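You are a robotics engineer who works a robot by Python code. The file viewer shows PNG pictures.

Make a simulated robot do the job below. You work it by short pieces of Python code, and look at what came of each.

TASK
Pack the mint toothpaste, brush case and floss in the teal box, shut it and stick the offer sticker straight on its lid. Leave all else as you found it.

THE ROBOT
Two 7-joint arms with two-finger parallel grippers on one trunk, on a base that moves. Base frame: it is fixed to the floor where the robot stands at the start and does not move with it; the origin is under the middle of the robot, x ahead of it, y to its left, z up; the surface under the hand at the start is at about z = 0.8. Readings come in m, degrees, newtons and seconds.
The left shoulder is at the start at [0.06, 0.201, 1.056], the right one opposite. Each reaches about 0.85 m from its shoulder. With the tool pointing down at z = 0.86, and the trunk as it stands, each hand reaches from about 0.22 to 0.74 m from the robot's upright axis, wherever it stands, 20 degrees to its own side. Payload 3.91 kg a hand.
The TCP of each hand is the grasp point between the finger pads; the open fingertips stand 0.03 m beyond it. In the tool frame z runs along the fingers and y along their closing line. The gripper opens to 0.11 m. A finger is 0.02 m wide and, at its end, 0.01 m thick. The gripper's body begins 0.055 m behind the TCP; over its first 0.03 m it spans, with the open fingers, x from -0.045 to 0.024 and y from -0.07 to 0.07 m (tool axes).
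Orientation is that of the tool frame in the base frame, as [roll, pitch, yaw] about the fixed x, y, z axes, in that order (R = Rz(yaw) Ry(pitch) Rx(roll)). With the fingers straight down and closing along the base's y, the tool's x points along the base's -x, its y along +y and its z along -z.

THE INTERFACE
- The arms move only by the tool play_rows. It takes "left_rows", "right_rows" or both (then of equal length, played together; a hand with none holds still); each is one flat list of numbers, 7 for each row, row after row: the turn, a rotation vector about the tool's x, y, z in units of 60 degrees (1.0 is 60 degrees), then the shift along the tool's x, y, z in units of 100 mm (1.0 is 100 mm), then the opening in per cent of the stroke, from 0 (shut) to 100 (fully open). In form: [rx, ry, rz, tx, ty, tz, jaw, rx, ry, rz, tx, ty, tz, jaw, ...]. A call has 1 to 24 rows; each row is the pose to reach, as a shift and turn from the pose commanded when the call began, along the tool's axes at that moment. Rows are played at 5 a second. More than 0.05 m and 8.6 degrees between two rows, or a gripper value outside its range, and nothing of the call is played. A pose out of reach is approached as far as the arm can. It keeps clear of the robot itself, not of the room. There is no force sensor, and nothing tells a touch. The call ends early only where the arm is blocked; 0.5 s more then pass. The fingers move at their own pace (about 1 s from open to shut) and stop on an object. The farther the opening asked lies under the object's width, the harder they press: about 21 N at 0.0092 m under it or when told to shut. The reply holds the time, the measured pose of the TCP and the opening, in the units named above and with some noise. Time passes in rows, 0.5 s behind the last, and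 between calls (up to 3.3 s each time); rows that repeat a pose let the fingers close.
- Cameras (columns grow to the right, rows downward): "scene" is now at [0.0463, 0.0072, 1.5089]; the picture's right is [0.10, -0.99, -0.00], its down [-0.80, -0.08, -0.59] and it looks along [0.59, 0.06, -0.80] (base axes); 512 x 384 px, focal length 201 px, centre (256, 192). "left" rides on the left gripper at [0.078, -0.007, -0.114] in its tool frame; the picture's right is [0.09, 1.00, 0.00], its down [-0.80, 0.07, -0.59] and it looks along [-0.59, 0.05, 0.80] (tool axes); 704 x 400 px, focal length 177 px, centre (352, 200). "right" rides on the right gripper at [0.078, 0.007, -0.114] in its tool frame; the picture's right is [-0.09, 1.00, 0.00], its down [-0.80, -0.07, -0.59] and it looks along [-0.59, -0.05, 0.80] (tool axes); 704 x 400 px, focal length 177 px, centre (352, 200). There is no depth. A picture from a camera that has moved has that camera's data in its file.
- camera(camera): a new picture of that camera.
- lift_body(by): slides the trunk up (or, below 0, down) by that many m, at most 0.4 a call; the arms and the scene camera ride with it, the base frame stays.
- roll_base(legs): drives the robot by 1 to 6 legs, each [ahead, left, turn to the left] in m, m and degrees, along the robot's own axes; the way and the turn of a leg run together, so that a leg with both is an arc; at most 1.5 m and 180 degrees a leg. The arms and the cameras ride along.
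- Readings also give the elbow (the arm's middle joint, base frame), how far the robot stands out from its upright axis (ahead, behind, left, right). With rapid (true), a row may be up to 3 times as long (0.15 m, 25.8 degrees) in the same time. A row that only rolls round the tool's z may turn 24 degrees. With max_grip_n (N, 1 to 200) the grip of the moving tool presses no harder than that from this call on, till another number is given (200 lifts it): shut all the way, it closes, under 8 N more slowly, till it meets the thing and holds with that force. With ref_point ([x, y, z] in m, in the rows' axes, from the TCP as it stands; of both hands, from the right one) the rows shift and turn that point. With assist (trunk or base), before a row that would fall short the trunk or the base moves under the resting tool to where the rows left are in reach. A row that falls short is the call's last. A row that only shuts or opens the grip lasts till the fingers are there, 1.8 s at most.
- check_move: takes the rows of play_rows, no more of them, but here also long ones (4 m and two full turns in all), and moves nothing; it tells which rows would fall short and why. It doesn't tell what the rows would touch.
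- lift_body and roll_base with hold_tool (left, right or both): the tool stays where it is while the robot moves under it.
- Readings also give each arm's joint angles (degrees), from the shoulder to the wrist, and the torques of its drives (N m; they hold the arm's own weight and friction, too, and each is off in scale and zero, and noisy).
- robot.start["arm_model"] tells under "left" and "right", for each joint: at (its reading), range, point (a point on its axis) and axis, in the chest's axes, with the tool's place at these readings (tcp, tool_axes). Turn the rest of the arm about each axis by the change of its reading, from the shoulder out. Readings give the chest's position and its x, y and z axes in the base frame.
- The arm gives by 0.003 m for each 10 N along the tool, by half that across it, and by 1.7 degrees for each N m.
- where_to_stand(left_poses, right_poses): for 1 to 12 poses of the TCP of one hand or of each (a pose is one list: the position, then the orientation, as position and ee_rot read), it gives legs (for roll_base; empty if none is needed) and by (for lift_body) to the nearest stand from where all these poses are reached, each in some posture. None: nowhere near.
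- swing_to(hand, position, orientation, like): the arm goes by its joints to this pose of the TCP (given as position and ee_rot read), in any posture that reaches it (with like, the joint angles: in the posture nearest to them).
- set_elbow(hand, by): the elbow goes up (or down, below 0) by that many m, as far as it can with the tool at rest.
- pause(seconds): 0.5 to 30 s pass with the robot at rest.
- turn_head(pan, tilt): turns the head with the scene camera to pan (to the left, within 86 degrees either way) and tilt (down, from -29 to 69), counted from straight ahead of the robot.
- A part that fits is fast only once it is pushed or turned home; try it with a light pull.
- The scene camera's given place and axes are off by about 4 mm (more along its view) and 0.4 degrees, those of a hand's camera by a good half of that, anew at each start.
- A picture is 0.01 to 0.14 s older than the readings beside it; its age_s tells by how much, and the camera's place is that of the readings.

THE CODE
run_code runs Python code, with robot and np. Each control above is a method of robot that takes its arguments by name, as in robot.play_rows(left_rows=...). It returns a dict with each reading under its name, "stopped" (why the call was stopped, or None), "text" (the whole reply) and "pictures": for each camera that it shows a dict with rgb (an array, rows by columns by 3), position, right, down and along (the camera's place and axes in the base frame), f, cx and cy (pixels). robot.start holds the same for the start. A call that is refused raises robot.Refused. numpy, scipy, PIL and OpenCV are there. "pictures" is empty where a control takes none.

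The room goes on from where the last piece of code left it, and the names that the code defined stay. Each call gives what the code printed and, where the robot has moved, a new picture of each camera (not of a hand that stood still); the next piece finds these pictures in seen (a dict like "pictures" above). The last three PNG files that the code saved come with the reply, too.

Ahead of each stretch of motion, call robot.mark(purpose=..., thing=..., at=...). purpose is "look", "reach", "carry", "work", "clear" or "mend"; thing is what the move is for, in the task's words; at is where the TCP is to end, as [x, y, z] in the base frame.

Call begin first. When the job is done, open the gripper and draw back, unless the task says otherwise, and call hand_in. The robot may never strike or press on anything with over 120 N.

Request:
begin()

```text
The code runs in /workdir/runs/start0.
time: 0.0
left_position: [0.4242, 0.1386, 1.051]
left_ee_rot: [-180.0, -0.1, -180.0]
left_opening: 0.1101
left_joint angles: [-22.5, 19.3, -3.9, 100.0, -19.0, 68.5, 27.0]
left_joint torques: [-3.25, -8.61, 1.82, -5.67, -0.09, 0.13, 0.02]
left_elbow: [0.162, 0.2709, 1.372]
right_position: [0.3991, -0.1995, 1.0635]
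right_ee_rot: [180.0, -0.2, 180.0]
right_opening: 0.1103
right_joint angles: [-6.1, 10.8, 7.4, 104.6, -22.1, 71.0, 21.8]
right_joint torques: [-3.17, -8.04, 2.36, -5.66, 0.0, 0.02, 0.05]
right_elbow: [0.1223, -0.3074, 1.3702]
trunk travel left (down, up): [-0.5, 0.09]
robot x, y, heading: [-0.0009, -0.0013, -0.1]
stands out: [0.474, 0.287, 0.338, 0.379]
chest position: [0.0016, 0.0003, 1.0552]
chest axes: [[1.0, 0.0, -0.0015], [0.0, 1.0, 0.0002], [0.0015, -0.0002, 1.0]]
head pan, tilt: [5.8, 53.4]
at 0 s; pictures: scene, right, left
```

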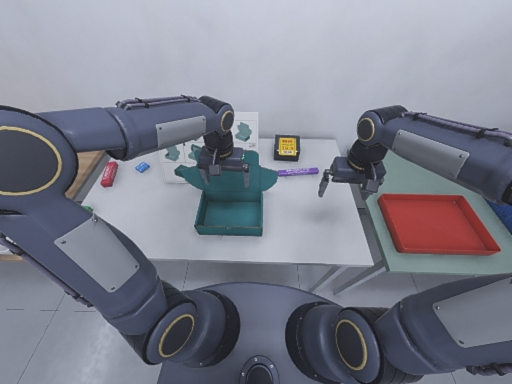

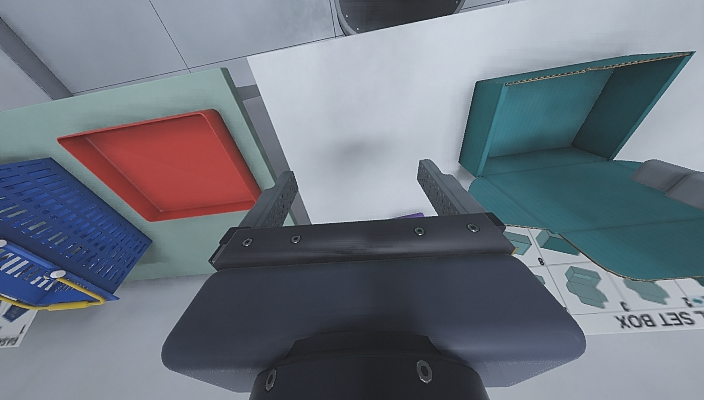

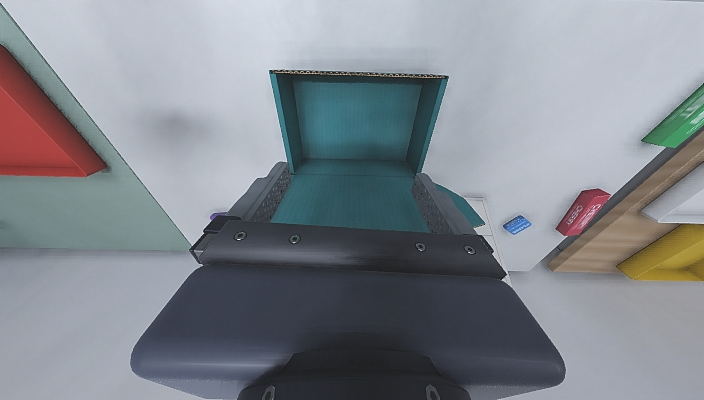

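```python
import numpy as np, cv2
from PIL import Image
print(robot.start.keys())
P=robot.start['pictures']
for k,v in P.items():
    print(k,{a:(b if a!='rgb' else b.shape) for a,b in v.items()})
print(robot.start['arm_model'])
def save(img,name,box=None,s=3):
    if box: img=img[box[1]:box[3],box[0]:box[2]]
    im=cv2.resize(np.ascontiguousarray(img),None,fx=s,fy=s,interpolation=cv2.INTER_CUBIC)
    Image.fromarray(im).save(name)
save(P['scene']['rgb'],'a.png',(60,90,380,290),4)
save(P['left']['rgb'][::-1,::-1],'b.png',None,2)
save(P['right']['rgb'][::-1,::-1],'c.png',None,2)
```

```text
dict_keys(['stopped', 'text', 'time', 'left_position', 'left_ee_rot', 'left_opening', 'left_joint angles', 'left_joint torques', 'left_elbow', 'right_position', 'right_ee_rot', 'right_opening', 'right_joint angles', 'right_joint torques', 'right_elbow', 'trunk travel left (down, up)', 'robot x, y, heading', 'stands out', 'chest position', 'chest axes', 'head pan, tilt', 'pictures', 'arm_model'])
scene {'position': array([0.0463, 0.0072, 1.5089]), 'right': array([ 1.003e-01, -9.950e-01, -3.000e-04]), 'down': array([-0.7998, -0.0805, -0.5948]), 'along': array([ 0.5918,  0.0599, -0.8039]), 'f': 201.4, 'cx': 256.0, 'cy': 192.0, 'age_s': 0.024, 'rgb': (384, 512, 3)}
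right {'position': array([ 0.3215, -0.1934,  1.1762]), 'right': array([0.0867, 0.9962, 0.0013]), 'down': array([ 0.8022, -0.0706,  0.5928]), 'along': array([ 0.5907, -0.0504, -0.8054]), 'f': 177.3, 'cx': 352.0, 'cy': 200.0, 'age_s': 0.03, 'rgb': (400, 704, 3)}
left {'position': array([0.3451, 0.1327, 1.1654]), 'right': array([-8.600e-02,  9.963e-01,  5.000e-04]), 'down': array([0.8014, 0.0689, 0.5941]), 'along': array([ 0.5919,  0.0515, -0.8044]), 'f': 177.3, 'cx': 352.0, 'cy': 200.0, 'age_s': 0.038, 'rgb': (400, 704, 3)}
{'left': {'at': [-22.54, 19.28, -3.86, 99.98, -19.02, 68.51, 27.0], 'range': [[-129.0, 129.0], [-84.0, 118.0], [-147.0, 147.0], [2.0, 152.0], [-164.0, 164.0], [-115.0, 115.0], [-172.0, 172.0]], 'point': [[0.0586, 0.1464, -0.1509], [0.0584, 0.2016, 0.0003], [0.0892, 0.2224, 0.0946], [0.161, 0.2708, 0.3148], [0.2438, 0.2286, 0.2785], [0.4199, 0.1388, 0.2013], [0.4201, 0.1387, 0.1313]], 'axis': [[-0.0014, 0.3431, 0.9393], [0.3838, 0.8676, -0.3163], [-0.3036, -0.2049, -0.9305], [0.3243, 0.8961, -0.3031], [-0.8298, 0.4233, 0.3637], [0.4546, 0.8907, 0.0004], [-0.0027, 0.0009, 1.0]], 'slides': [False, False, False, False, False, False, False], 'tcp': [0.4204, 0.1386, -0.0037], 'tool_axes': [[-1.0, 0.0006, -0.0027], [0.0006, 1.0, -0.0009], [0.0027, -0.0009, -1.0]]}, 'right': {'at': [-6.1, 10.76, 7.36, 104.57, -22.12, 70.97, 21.82], 'range': [[-129.0, 129.0], [-84.0, 118.0], [-147.0, 147.0], [2.0, 152.0], [-164.0, 164.0], [-115.0, 115.0], [-172.0, 172.0]], 'point': [[0.0586, -0.1461, -0.1508], [0.0584, -0.2012, 0.0003], [0.0771, -0.2335, 0.0946], [0.1207, -0.3087, 0.3147], [0.2084, -0.2737, 0.2823], [0.3947, -0.1991, 0.2135], [0.3948, -0.1991, 0.1435]], 'axis': [[0.0014, 0.3427, -0.9394], [-0.1067, 0.9341, 0.3406], [0.1843, -0.3181, 0.93], [-0.231, 0.9057, 0.3555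], [0.8783, 0.3514, -0.3243], [-0.3717, 0.9284, -0.0007], [0.002, 0.0, -1.0]], 'slides': [False, False, False, False, False, False, False], 'tcp': [0.3951, -0.1991, 0.0085], 'tool_axes': [[-1.0, 0.0, -0.002], [0.0, 1.0, 0.0], [0.002, 0.0, -1.0]]}}
at 0 s; pictures: a.png, b.png, c.png
```

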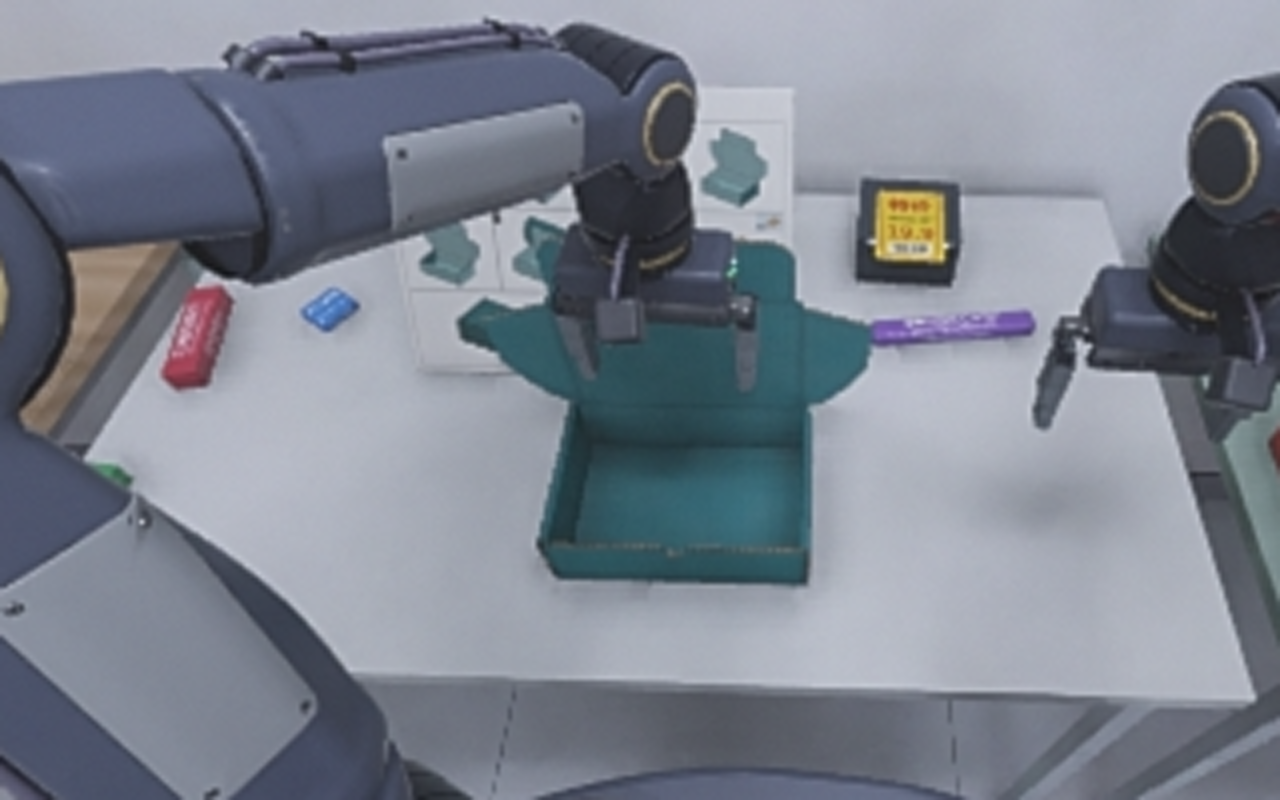

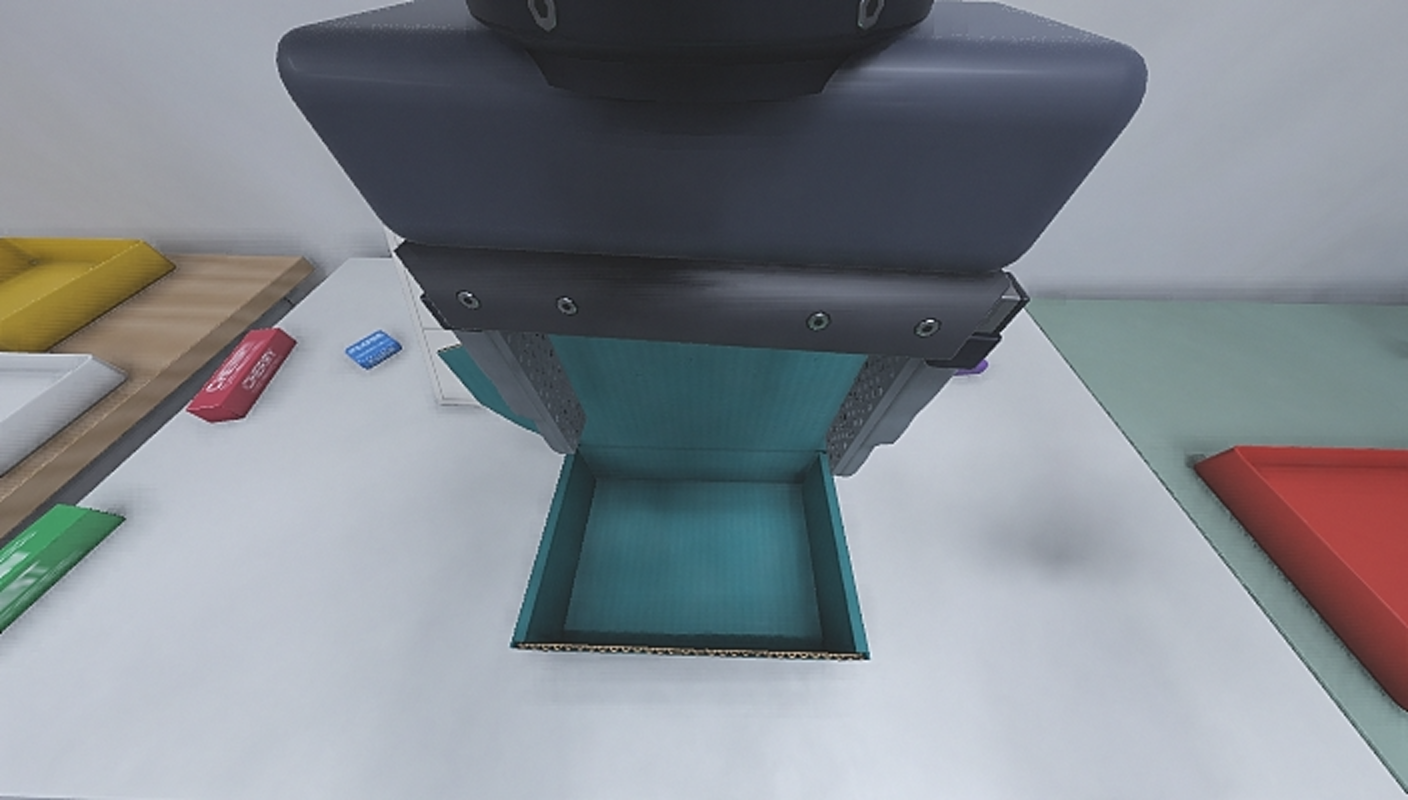

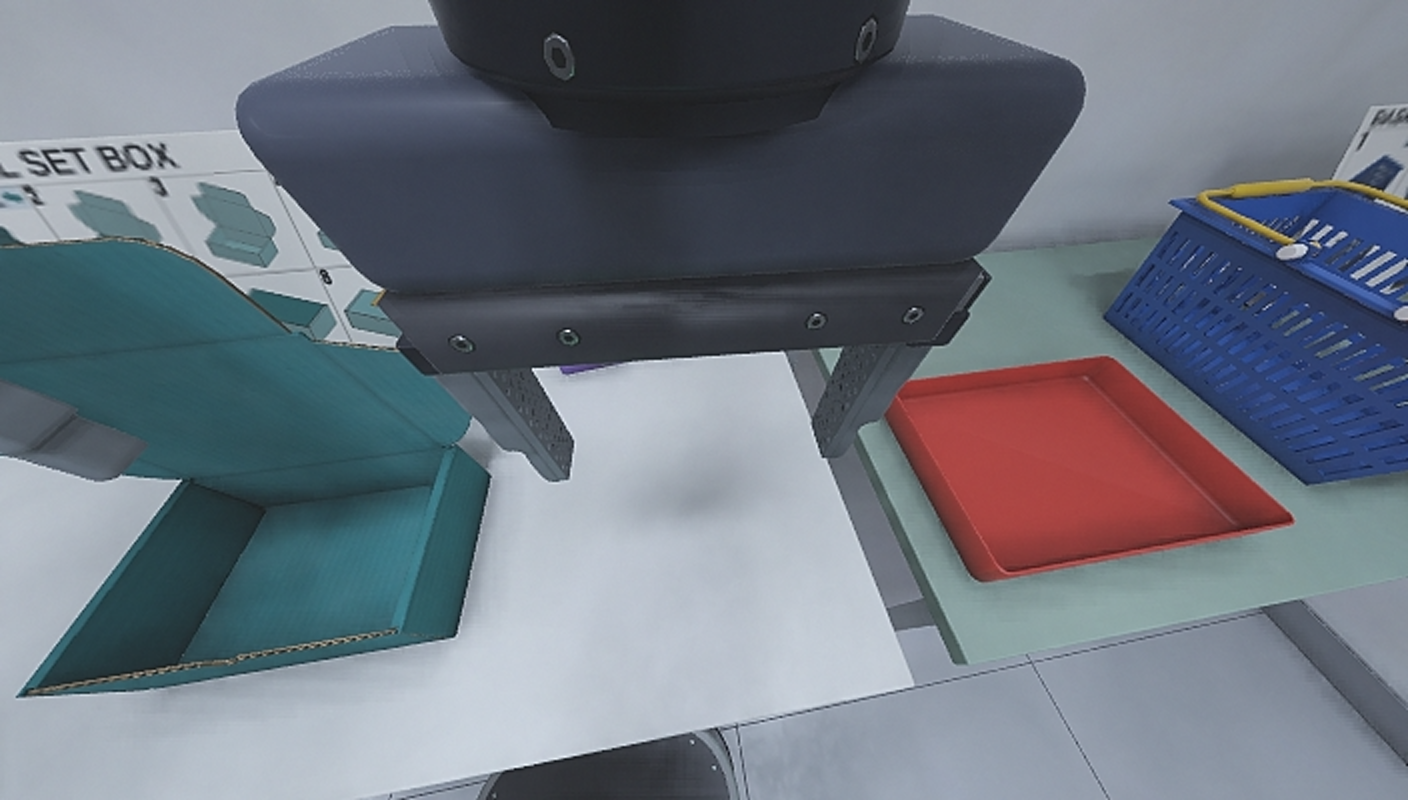

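```python
from scipy.spatial.transform import Rotation as Rot
np.set_printoptions(precision=4,suppress=True)
def ray(p,u,v):
    d=np.array(p['along'])+np.array(p['right'])*(u-p['cx'])/p['f']+np.array(p['down'])*(v-p['cy'])/p['f']
    return np.array(p['position']),d/np.linalg.norm(d)
def onz(p,u,v,z):
    o,d=ray(p,u,v); return o+d*(z-o[2])/d[2]
def proj(p,X):
    X=np.array(X,float)-np.array(p['position'])
    z=X@np.array(p['along'])
    return np.stack([p['cx']+p['f']*(X@np.array(p['right']))/z,p['cy']+p['f']*(X@np.array(p['down']))/z],-1)
def tri(obs):
    A=np.zeros((3,3));b=np.zeros(3)
    for p,u,v in obs:
        o,d=ray(p,u,v);M=np.eye(3)-np.outer(d,d);A+=M;b+=M@o
    X=np.linalg.solve(A,b)
    return X,[np.round(proj(p,X)-[u,v],1).tolist() for p,u,v in obs]
def grab(cam,n=6):
    ps=[robot.camera(camera=cam)['pictures'][cam] for i in range(n)]
    p=dict(ps[-1]); p['rgb']=np.mean([q['rgb'].astype(float) for q in ps],0).round().astype(np.uint8)
    for k in ['position','right','down','along']: p[k]=np.mean([q[k] for q in ps],0)
    return p
def zoom(p,box,s,name,step=10,gamma=1.0,pts=None,lines=None):
    img=p['rgb'] if isinstance(p,dict) else p
    x0,y0,x1,y1=box
    im=cv2.resize(np.ascontiguousarray(img[y0:y1,x0:x1]),None,fx=s,fy=s,interpolation=cv2.INTER_CUBIC)
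    if gamma!=1: im=(255*(im/255.)**gamma).astype(np.uint8)
    im=np.ascontiguousarray(im)
    for x in range((x0//step+1)*step,x1,step):
        cv2.line(im,(int((x-x0)*s),0),(int((x-x0)*s),8),(255,255,0),1); cv2.putText(im,str(x),(int((x-x0)*s)-12,20),0,0.38,(255,0,0),1)
    for y in range((y0//step+1)*step,y1,step):
        cv2.line(im,(0,int((y-y0)*s)),(8,int((y-y0)*s)),(255,255,0),1); cv2.putText(im,str(y),(10,int((y-y0)*s)+4),0,0.38,(255,0,0),1)
    f=lambda X:tuple(int(round(a)) for a in ((proj(p,X)-[x0,y0])*s))
    for X in (pts if pts is not None else []): cv2.circle(im,f(X),3,(255,0,255),1)
    for L in (lines if lines is not None else []):
        for a,b in zip(L[:-1],L[1:]): cv2.line(im,f(a),f(b),(255,128,0),1)
    Image.fromarray(im).save(name)
S0=grab('scene');L0=grab('left');R0=grab('right')
zoom(S0,(150,100,330,250),7,'a.png',gamma=0.8)
zoom(L0,(250,50,510,250),5,'b.png',gamma=0.8)
zoom(R0,(440,30,704,340),4,'c.png',gamma=0.8)
```

```text
at 0 s; pictures: a.png, b.png, c.png
```

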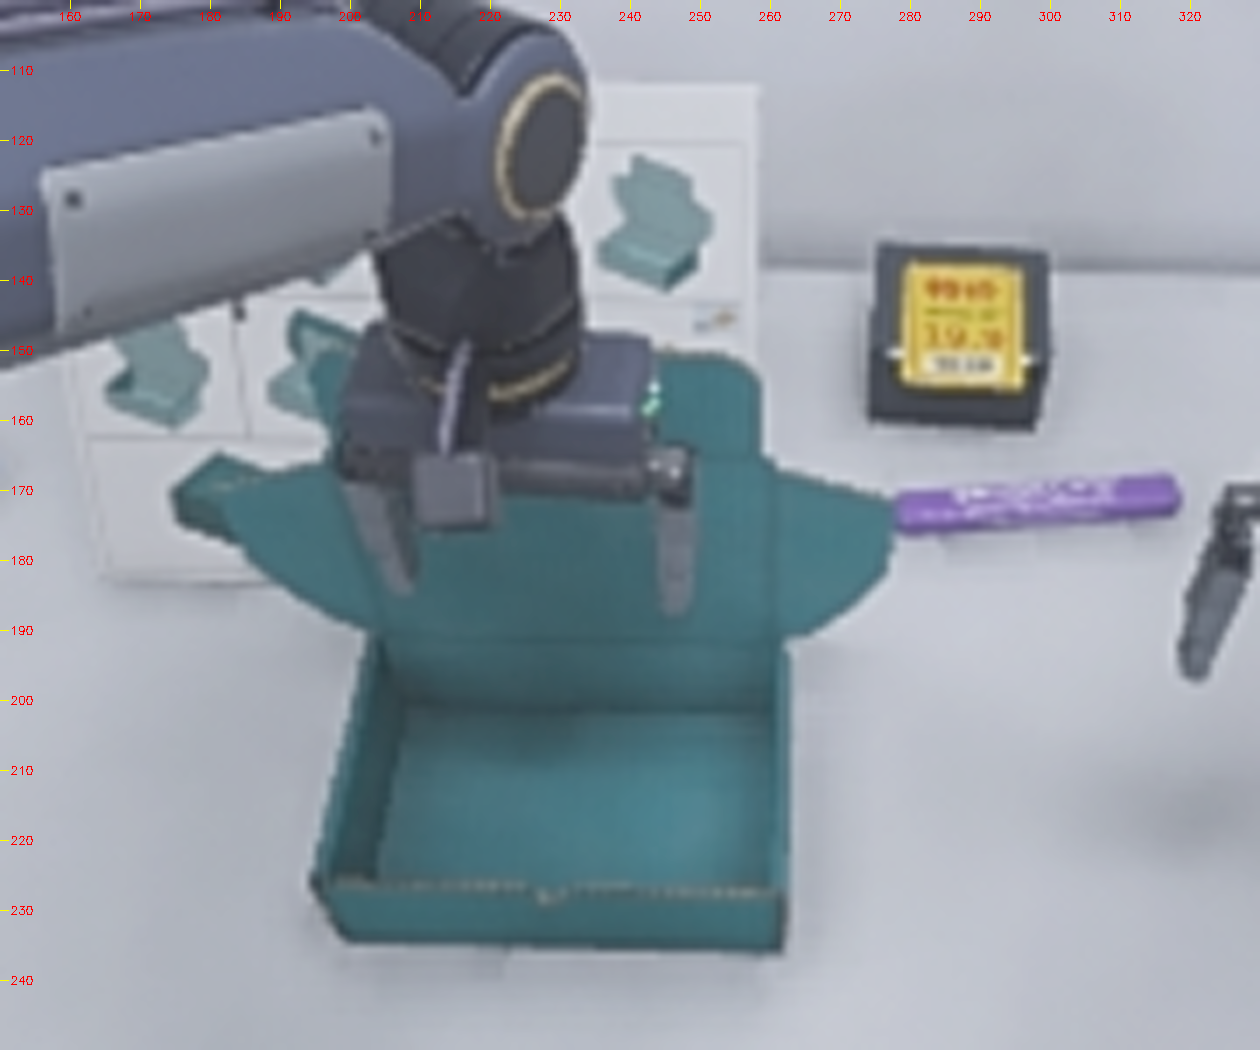

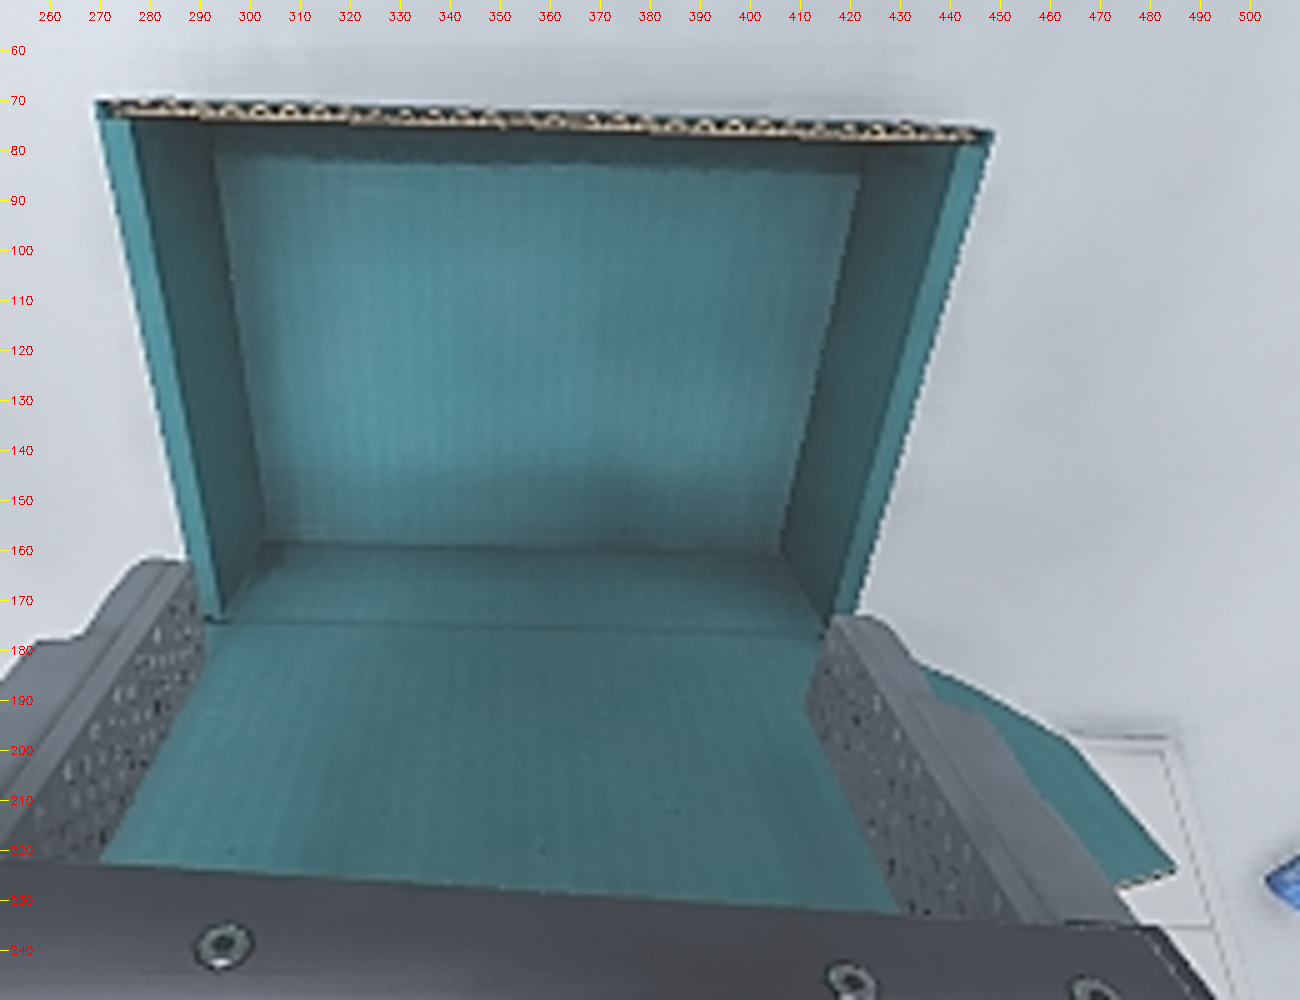

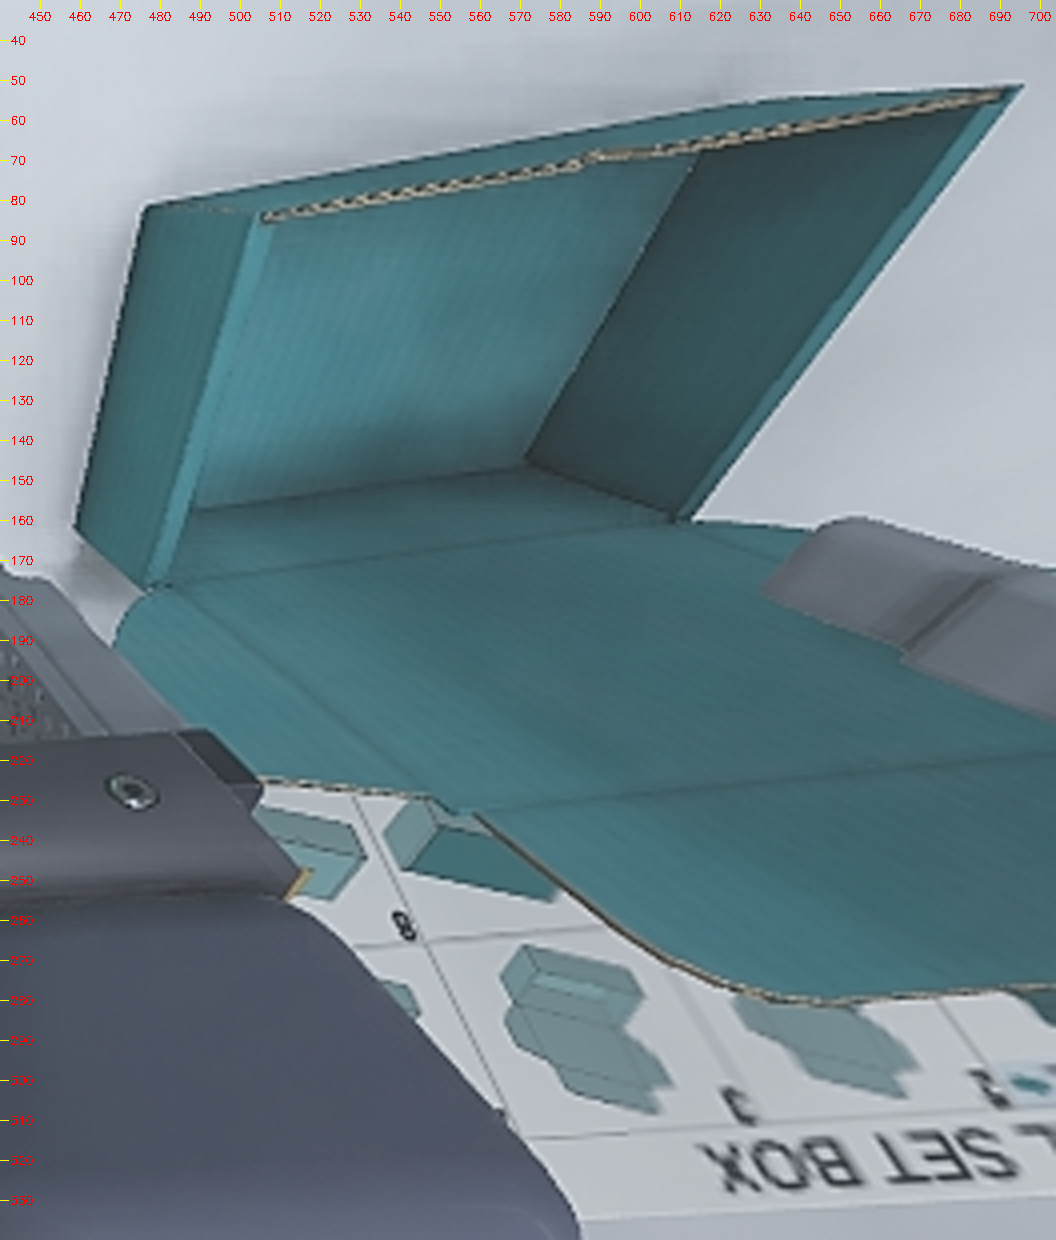

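```python
for n,o in dict(
 FTL=[(S0,194.3,226),(L0,448.8,76.3),(R0,696,51.3)],
 FTR=[(S0,262.6,227.8),(L0,269,70.2),(R0,503,82.5)],
 BTL=[(S0,202.5,191),(R0,613,160)],
 BTR=[(S0,262.8,192),(L0,290,174.5),(R0,476.5,177)],
 FBR=[(S0,262,236),(R0,476,81)],
 iBL=[(S0,208,201),(L0,406.5,160.5),(R0,571.5,145.5)],
 lidR=[(S0,259,165),(R0,557,233)],
 wingRroot=[(S0,261,166.5),(R0,547,229)],
 wingLtip=[(S0,181,169),(L0,485.3,224)],
 flapR=[(S0,256,151.5),(R0,622,276)],
).items(): print(n,*tri(o))
zoom(S0,(70,140,170,230),10,'a.png',gamma=0.8)
zoom(L0,(480,60,704,260),5,'b.png',gamma=0.8)
zoom(S0,(265,125,335,185),16,'c.png',gamma=0.8,step=5)
```

```text
FTL [0.3425 0.2565 0.8771] [[-1.2, 0.3], [-4.3, 0.2], [1.7, 0.9]]
FTR [0.3573 0.0196 0.8751] [[-1.1, 1.1], [-3.0, 1.1], [-0.3, 1.9]]
BTL [0.4932 0.2624 0.8785] [[0.0, 0.2], [0.1, 0.5]]
BTR [0.5106 0.0306 0.8763] [[-0.8, 0.8], [-1.3, 0.3], [-0.5, 1.3]]
FBR [0.3567 0.0158 0.8155] [[0.2, 0.4], [0.4, 0.9]]
iBL [0.4925 0.2583 0.8086] [[-1.0, 0.4], [-2.2, -0.2], [0.4, 1.1]]
lidR [0.5081 0.0446 1.0266] [[-0.2, 1.0], [0.2, 2.8]]
wingRroot [0.5074 0.0379 1.0204] [[-0.2, 1.2], [0.2, 3.1]]
wingLtip [0.4788 0.3021 1.0147] [[-0.0, 0.3], [-0.0, 0.8]]
flapR [0.509  0.055  1.0835] [[-0.3, 1.2], [0.3, 3.9]]
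at 0 s; pictures: a.png, b.png, c.png
```

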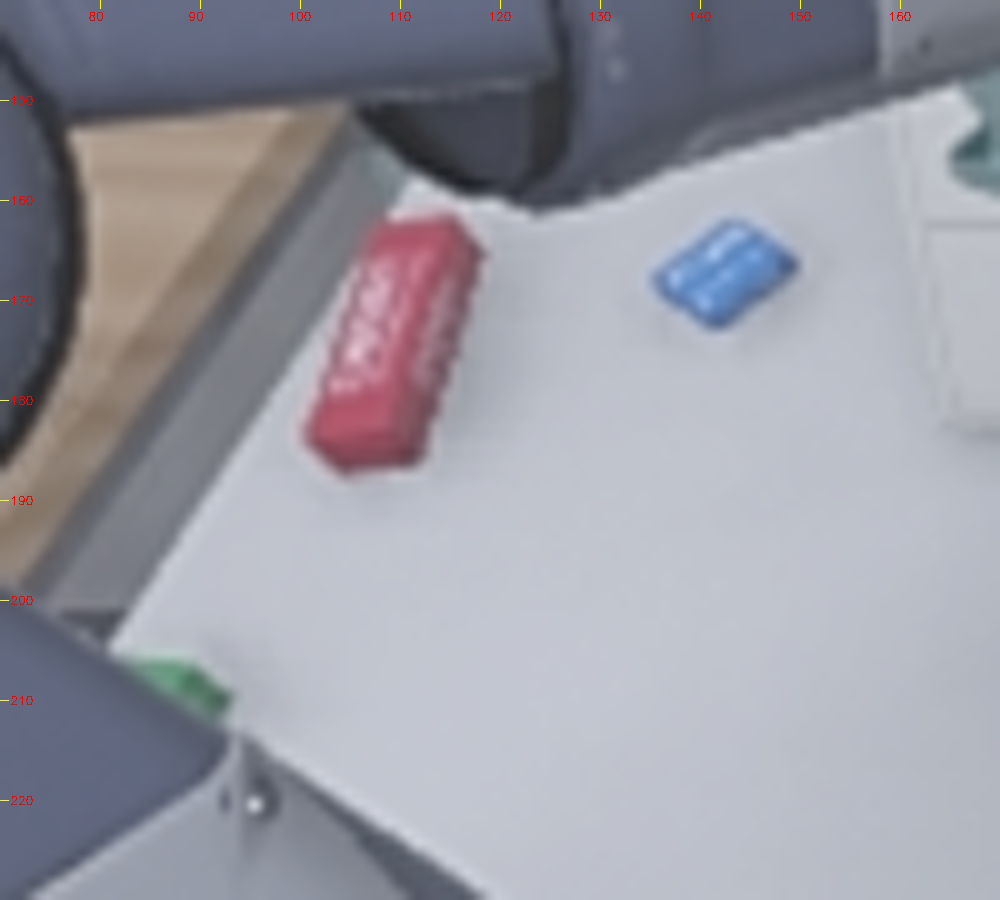

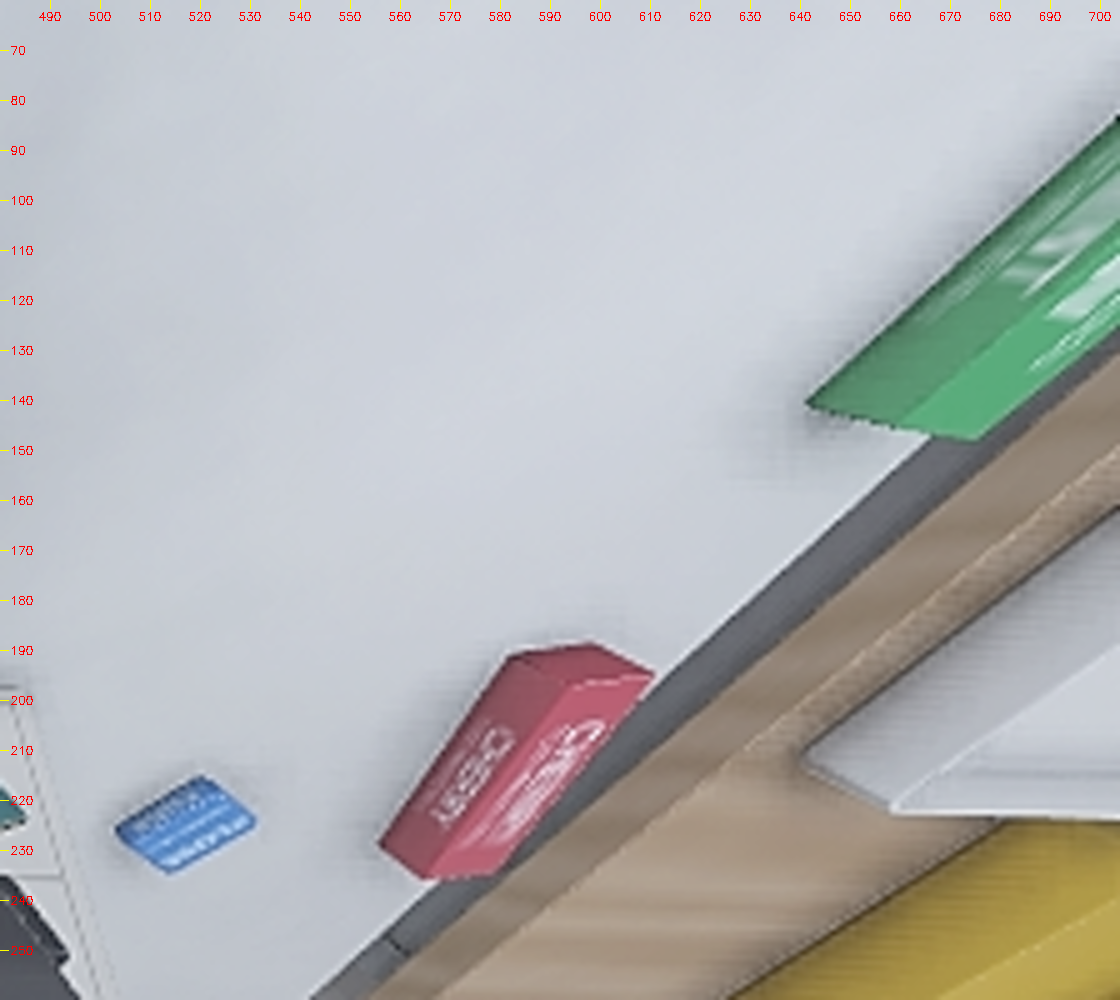

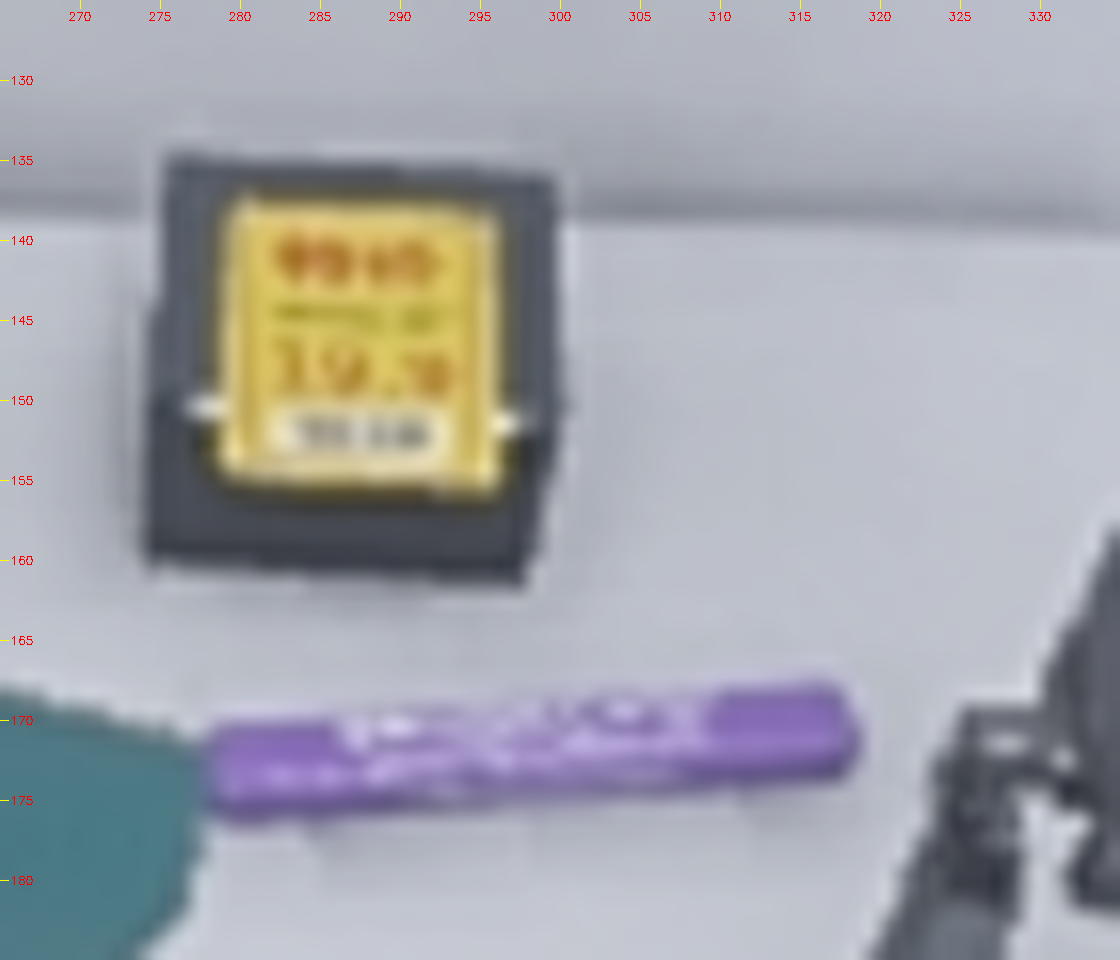

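```python
for n,o in dict(
 green_far_bot=[(S0,93.3,210),(L0,641,140.5)],
 green_far_top=[(S0,88.5,206.3),(L0,659,145.5)],
 red_near_bot_r=[(S0,112,186.5),(L0,581.5,191)],
 red_near_bot_l=[(S0,104.5,187.5),(L0,598,188.5)],
 red_near_top_l=[(S0,100.5,183.5),(L0,611,195)],
 red_far_bot_r=[(S0,118.5,165.5),(L0,555.5,229)],
 floss_near=[(S0,141.7,173),(L0,520.5,215)],
 floss_right=[(S0,150,166.5),(L0,503,226)],
 floss_far=[(S0,143.5,162),(L0,514,234.7)],
 floss_left=[(S0,135.3,168),(L0,531.5,224.3)],
).items(): print(n,*tri(o))
for z in (0.80,0.81):
    print(z)
    print('green bottom edge',onz(L0,641,140.5,z),onz(L0,703,83.5,z))
    print('brush',onz(S0,279,177,z),onz(S0,318,174,z),onz(S0,278.5,170.5,z+.022),onz(S0,317.5,167.7,z+.022))
    print('disp',onz(S0,274,160.5,z),onz(S0,298,162,z))
    print('table',onz(S0,373,266,z),onz(S0,336,139.5,z),onz(S0,150,259,z),onz(R0,247,57,z))
print(tri([(S0,373,266),(R0,247,57)]))
zoom(L0,(180,190,260,250),12,'a.png',gamma=0.8)
zoom(R0,(370,190,450,240),12,'b.png',gamma=0.8)
```

```text
green_far_bot [0.406  0.705  0.8147] [[-0.4, -0.9], [-1.0, -1.7]]
green_far_top [0.4075 0.7091 0.8388] [[-0.3, -0.8], [-0.9, -1.6]]
red_near_bot_r [0.5269 0.6909 0.8153] [[-0.1, -0.6], [-0.3, -1.1]]
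red_near_bot_l [0.515  0.7157 0.8199] [[-0.1, -0.6], [-0.3, -1.1]]
red_near_top_l [0.5165 0.7186 0.8445] [[-0.1, -0.5], [-0.2, -0.9]]
red_far_bot_r [0.6487 0.7233 0.8178] [[0.0, -0.6], [-0.0, -1.0]]
floss_near [0.6057 0.5863 0.8246] [[-0.0, -0.1], [-0.0, -0.2]]
floss_right [0.6467 0.5641 0.8257] [[-0.0, 0.0], [-0.0, 0.0]]
floss_far [0.6636 0.5978 0.8367] [[0.0, -0.3], [0.0, -0.5]]
floss_left [0.6239 0.6196 0.8357] [[0.0, -0.3], [-0.0, -0.5]]
0.8
green bottom edge [0.4117 0.7347 0.8   ] [0.313  0.7383 0.8   ]
brush [ 0.6649 -0.0373  0.8   ] [ 0.7017 -0.2187  0.8   ] [ 0.6849 -0.0324  0.822 ] [ 0.7207 -0.2125  0.822 ]
disp [ 0.7701 -0.0092  0.8   ] [ 0.7715 -0.1272  0.8   ]
table [ 0.2932 -0.3725  0.8   ] [ 0.964  -0.3362  0.8   ] [0.2395 0.4013 0.8   ] [ 0.29   -0.3643  0.8   ]
0.81
green bottom edge [0.4099 0.7182 0.81  ] [0.3139 0.7217 0.81  ]
brush [ 0.6561 -0.0367  0.81  ] [ 0.6924 -0.2155  0.81  ] [ 0.6756 -0.0318  0.832 ] [ 0.7109 -0.2093  0.832 ]
disp [ 0.7599 -0.009   0.81  ] [ 0.7613 -0.1253  0.81  ]
table [ 0.2897 -0.3671  0.81  ] [ 0.9511 -0.3313  0.81  ] [0.2368 0.3957 0.81  ] [ 0.2908 -0.3598  0.81  ]
(array([ 0.2901, -0.3637,  0.8093]), [[-1.1, -0.1], [-2.4, -0.3]])
at 0 s; pictures: a.png, b.png
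```

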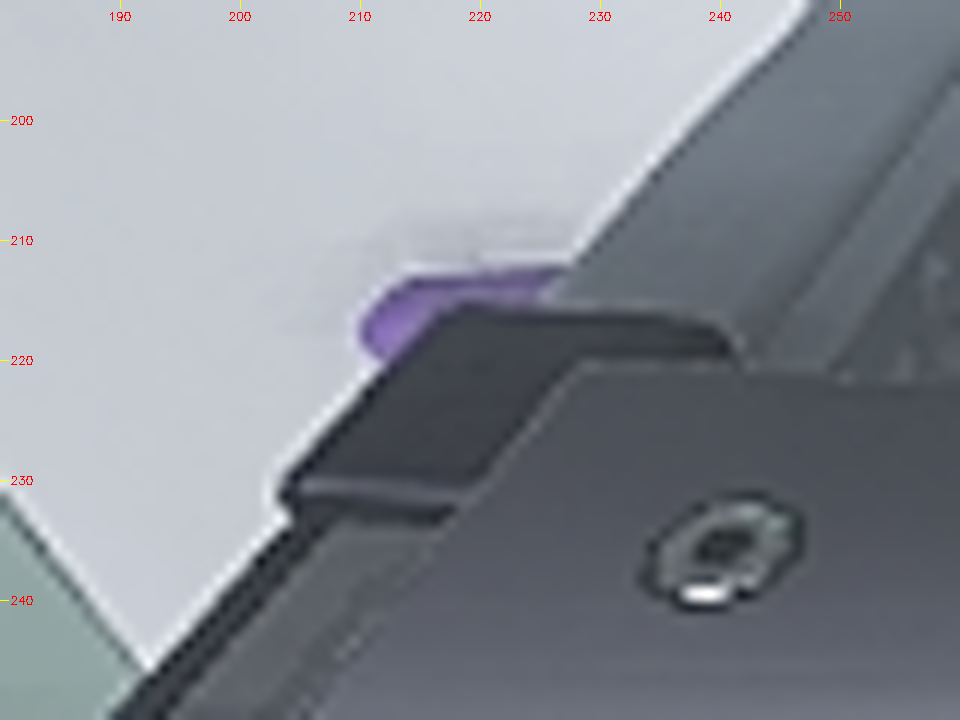

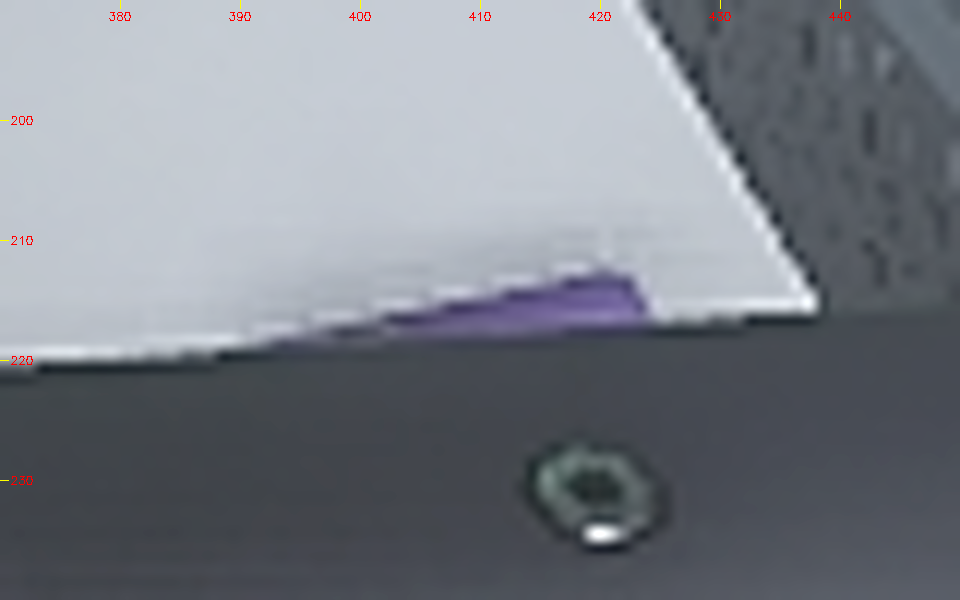

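```python
from scipy.spatial.transform import Slerp
from scipy.interpolate import PchipInterpolator
def rd(): return robot.camera(camera='scene')
def meas(r,h): return np.array(r[h+'_position'],float),Rot.from_euler('xyz',r[h+'_ee_rot'],degrees=True)
rs=[rd() for i in range(8)]
CMD={}
for h in ('left','right'):
    CMD[h]=[np.mean([meas(r,h)[0] for r in rs],0),Rot.concatenate([meas(r,h)[1] for r in rs]).mean(),0.11]
    print(h,CMD[h][0],CMD[h][1].as_euler('xyz',degrees=True),np.std([meas(r,h)[0] for r in rs],0))
DOWN=Rot.from_euler('xyz',[180,0,180],degrees=True)
def Rz(a): return Rot.from_euler('z',a,degrees=True)
def Ry(a): return Rot.from_euler('y',a,degrees=True)
def Rx(a): return Rot.from_euler('x',a,degrees=True)
def dense(start,wps,smooth=True,N=400):
    # start,(p,R,g) way points -> dense path
    W=[start]+[[np.array(w[0],float),w[1],w[2]] for w in wps]
    d=[max(np.linalg.norm(b[0]-a[0])/0.05,np.degrees((b[1]*a[1].inv()).magnitude())/8.6,abs(b[2]-a[2])/0.025,1e-3) for a,b in zip(W[:-1],W[1:])]
    t=np.r_[0,np.cumsum(d)]; tt=np.linspace(0,t[-1],N)
    Pp=np.array([w[0] for w in W])
    pos=PchipInterpolator(t,Pp)(tt) if smooth and len(W)>2 else np.stack([np.interp(tt,t,Pp[:,i]) for i in range(3)],1)
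    R=Slerp(t,Rot.concatenate([w[1] for w in W]))(tt)
    g=np.interp(tt,t,[w[2] for w in W])
    return pos,R,g
def plan(h,wps,v=0.044,w=7.6,n=None,smooth=True,start=None,ease=True):
    pos,R,g=dense(start or CMD[h],wps,smooth)
    ds=np.maximum(np.maximum(np.linalg.norm(np.diff(pos,axis=0),axis=1)/v,np.degrees((R[1:]*R[:-1].inv()).magnitude())/w),np.abs(np.diff(g))/0.03)+1e-9
    s=np.r_[0,np.cumsum(ds)]
    def prof(n):
        k=np.ones(n)
        if ease and n>=4: k[0]=0.55;k[-1]=0.35;k[-2]=0.7
        return k
    if n is None:
        n=1
        while prof(n).sum()<s[-1]: n+=1
    u=np.cumsum(prof(n));u=u/u[-1]*s[-1]
    idx=np.interp(u,s,np.arange(len(s)))
    sl=Slerp(np.arange(len(s)),R)
    return [[np.array([np.interp(i,np.arange(len(s)),pos[:,k]) for k in range(3)]),sl(min(i,len(s)-1)),float(np.interp(i,np.arange(len(s)),g))] for i in idx]
def rows(h,poses,start=None):
    p0,R0_,_=start or CMD[h];out=[]
    for p,R,g in poses:
        out+=list((R0_.inv()*R).as_rotvec(degrees=True)/60)+list(R0_.inv().apply(p-p0)*10)+[float(np.clip(g/0.11*100,0,100))]
    return [float(x) for x in out]
LAST=[None]
def report(r):
    for h in ('left','right'):
        p,R=meas(r,h)
        print(h,p,'err mm',np.round((p-CMD[h][0])*1000,1),'deg',np.round((R*CMD[h][1].inv()).as_rotvec(degrees=True),1),'open',r[h+'_opening'],'q',r[h+'_joint angles'],'tau',r[h+'_joint torques'])
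    print('t',r['time'],'stopped',r['stopped'],'chest',r['chest position'])
def play(left=None,right=None,quiet=False,**kw):
    D={h:list(x) for h,x in (('left',left),('right',right)) if x}
    n=max(len(x) for x in D.values())
    for x in D.values(): x+= [x[-1]]*(n-len(x))
    for i in range(0,n,24):
        r=robot.play_rows(**{h+'_rows':rows(h,x[i:i+24]) for h,x in D.items()},**kw)
        for h,x in D.items(): CMD[h]=list(x[i:i+24][-1])
        LAST[0]=r
        if r['stopped']: print(r['text']); break
    if not quiet: report(r)
    return r
def check(h,poses):
    r=robot.check_move(**{h+'_rows':rows(h,poses)}); print(r['text'].split('time:')[0][:900]); return r
r=check('left',plan('left',[((0.34,0.73,0.97),DOWN,0.07),((0.34,0.73,0.845),DOWN,0.07)]))
print(r.keys())
for a in (-79,101):
    r=check('right',plan('right',[((0.66,-0.125,0.97),Rz(a)*DOWN,0.06),((0.685,-0.125,0.845),Rz(a)*DOWN,0.06)]))
r=check('left',plan('left',[((0.635,0.595,0.845),Rz(30)*DOWN,0.07)]))
```

```text
Traceback (most recent call last):
  File "code5", line 9, in <module>
    CMD[h]=[np.mean([meas(r,h)[0] for r in rs],0),Rot.concatenate([meas(r,h)[1] for r in rs]).mean(),0.11]
                     ~~~~^^^^^
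  File "code5", line 5, in meas
    def meas(r,h): return np.array(r[h+'_position'],float),Rot.from_euler('xyz',r[h+'_ee_rot'],degrees=True)
                                   ~^^^^^^^^^^^^^^^
KeyError: 'left_position'
at 0 s; pictures: none, as the robot has not moved
```

```python
print(rs[0].keys(),rs[0]['text'])
CMD={}
for h in ('left','right'):
    CMD[h]=[meas(robot.start,h)[0],Rot.from_euler('xyz',[180,0,180],degrees=True),0.11]
DOWN=Rot.from_euler('xyz',[180,0,180],degrees=True)
def Rz(a): return Rot.from_euler('z',a,degrees=True)
def Ry(a): return Rot.from_euler('y',a,degrees=True)
def Rx(a): return Rot.from_euler('x',a,degrees=True)
def dense(start,wps,smooth=True,N=400):
    W=[start]+[[np.array(w[0],float),w[1],w[2]] for w in wps]
    d=[max(np.linalg.norm(b[0]-a[0])/0.05,np.degrees((b[1]*a[1].inv()).magnitude())/8.6,abs(b[2]-a[2])/0.025,1e-3) for a,b in zip(W[:-1],W[1:])]
    t=np.r_[0,np.cumsum(d)]; tt=np.linspace(0,t[-1],N)
    Pp=np.array([w[0] for w in W])
    pos=PchipInterpolator(t,Pp)(tt) if smooth and len(W)>2 else np.stack([np.interp(tt,t,Pp[:,i]) for i in range(3)],1)
    R=Slerp(t,Rot.concatenate([w[1] for w in W]))(tt)
    g=np.interp(tt,t,[w[2] for w in W])
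    return pos,R,g
def plan(h,wps,v=0.044,w=7.6,n=None,smooth=True,start=None,ease=True):
    pos,R,g=dense(start or CMD[h],wps,smooth)
    ds=np.maximum(np.maximum(np.linalg.norm(np.diff(pos,axis=0),axis=1)/v,np.degrees((R[1:]*R[:-1].inv()).magnitude())/w),np.abs(np.diff(g))/0.03)+1e-9
    s=np.r_[0,np.cumsum(ds)]
    def prof(n):
        k=np.ones(n)
        if ease and n>=4: k[0]=0.55;k[-1]=0.35;k[-2]=0.7
        return k
    if n is None:
        n=1
        while prof(n).sum()<s[-1]: n+=1
    u=np.cumsum(prof(n));u=u/u[-1]*s[-1]
    idx=np.interp(u,s,np.arange(len(s)))
    sl=Slerp(np.arange(len(s)),R)
    return [[np.array([np.interp(i,np.arange(len(s)),pos[:,k]) for k in range(3)]),sl(min(i,len(s)-1)),float(np.interp(i,np.arange(len(s)),g))] for i in idx]
def rows(h,poses,start=None):
    p0,R0_,_=start or CMD[h];out=[]
    for p,R,g in poses:
        out+=list((R0_.inv()*R).as_rotvec(degrees=True)/60)+list(R0_.inv().apply(p-p0)*10)+[float(np.clip(g/0.11*100,0,100))]
    return [float(x) for x in out]
LAST=[None]
def report(r):
    for h in ('left','right'):
        p,R=meas(r,h)
        print(h,p,'err mm',np.round((p-CMD[h][0])*1000,1),'deg',np.round((R*CMD[h][1].inv()).as_rotvec(degrees=True),1),'open',r[h+'_opening'],'q',r[h+'_joint angles'],'tau',r[h+'_joint torques'])
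    print('t',r['time'],'stopped',r['stopped'],'chest',r['chest position'])
def play(left=None,right=None,quiet=False,**kw):
    D={h:list(x) for h,x in (('left',left),('right',right)) if x}
    n=max(len(x) for x in D.values())
    for x in D.values(): x+= [x[-1]]*(n-len(x))
    for i in range(0,n,24):
        r=robot.play_rows(**{h+'_rows':rows(h,x[i:i+24]) for h,x in D.items()},**kw)
        for h,x in D.items(): CMD[h]=list(x[i:i+24][-1])
        LAST[0]=r
        if r['stopped']: print(r['text']); break
    if not quiet: report(r)
    return r
def check(h,poses):
    r=robot.check_move(**{h+'_rows':rows(h,poses)}); print(len(poses),r['text'].split('time:')[0][:900]); return r
r=check('left',plan('left',[((0.34,0.73,0.97),DOWN,0.07),((0.34,0.73,0.845),DOWN,0.07)]))
print(r.keys())
for a in (-79,101):
    r=check('right',plan('right',[((0.66,-0.125,0.97),Rz(a)*DOWN,0.06),((0.685,-0.125,0.845),Rz(a)*DOWN,0.06)]))
r=check('left',plan('left',[((0.635,0.595,0.845),Rz(30)*DOWN,0.07)]))
```

```text
dict_keys(['stopped', 'text', 'taken', 'pictures']) taken
19 every row is in reach
dict_keys(['stopped', 'text', 'every row is in reach', 'pictures'])
15 every row is in reach
18 every row is in reach
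14 left hand would fall short: row 12, 13, 14 (row 12: joint 4 at its end (1 is at the shoulder); short by 0.011 m and 1.0 degrees; no clear posture reaches the last pose from here; it does with the base 0.071 m ahead and 0.071 to the left; it does with the tool turned by [15.0, -26.0, 0.0] degrees about the base axes; with assist the robot looks for a place from which the rows are in reach)
at 0 s; pictures: scene
```

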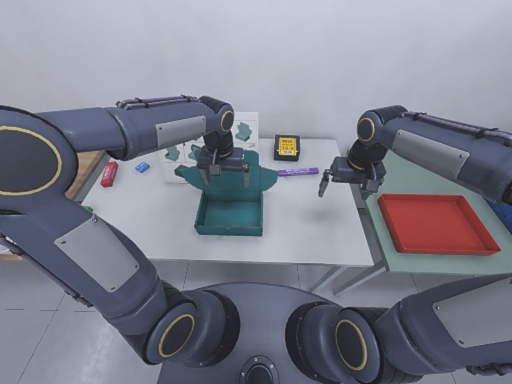

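```python
robot.mark(purpose='reach',thing='mint toothpaste and brush case',at=[0.335,0.73,0.94])
pl=plan('left',[((0.385,0.40,1.04),DOWN,0.095),((0.335,0.73,0.94),DOWN,0.075)])
pr=plan('right',[((0.53,-0.18,1.04),Rz(-40)*DOWN,0.085),((0.675,-0.125,0.94),Rz(-79)*DOWN,0.06)],n=len(pl))
r=play(pl,pr)
S1=grab('scene');L1=grab('left');R1=grab('right')
zoom(S1,(60,100,340,250),5,'a.png',gamma=0.9)
zoom(L1,(230,20,480,240),5,'b.png',gamma=0.9)
zoom(R1,(100,0,560,260),3,'c.png',gamma=0.9,step=20)
```

```text
left [0.3345 0.7309 0.9393] err mm [-0.5  0.9 -0.7] deg [0.1 0.1 0.1] open 0.075 q [50.9, 43.0, -21.5, 45.4, 6.3, 74.9, -65.2] tau [-3.13, -18.49, -0.82, -5.9, -0.14, 0.04, -0.04]
right [ 0.6726 -0.1255  0.9399] err mm [-2.4 -0.5 -0.1] deg [-0.   0.2  0.1] open 0.0594 q [-11.5, 68.6, -7.4, 33.6, -13.1, 81.4, 89.9] tau [-7.69, -20.38, 0.65, -6.59, 0.0, 0.08, 0.0]
t 5.0 stopped None chest [0.0024, 0.0023, 1.0562]
at 5 s; pictures: scene, right, left, a.png, b.png, c.png
```

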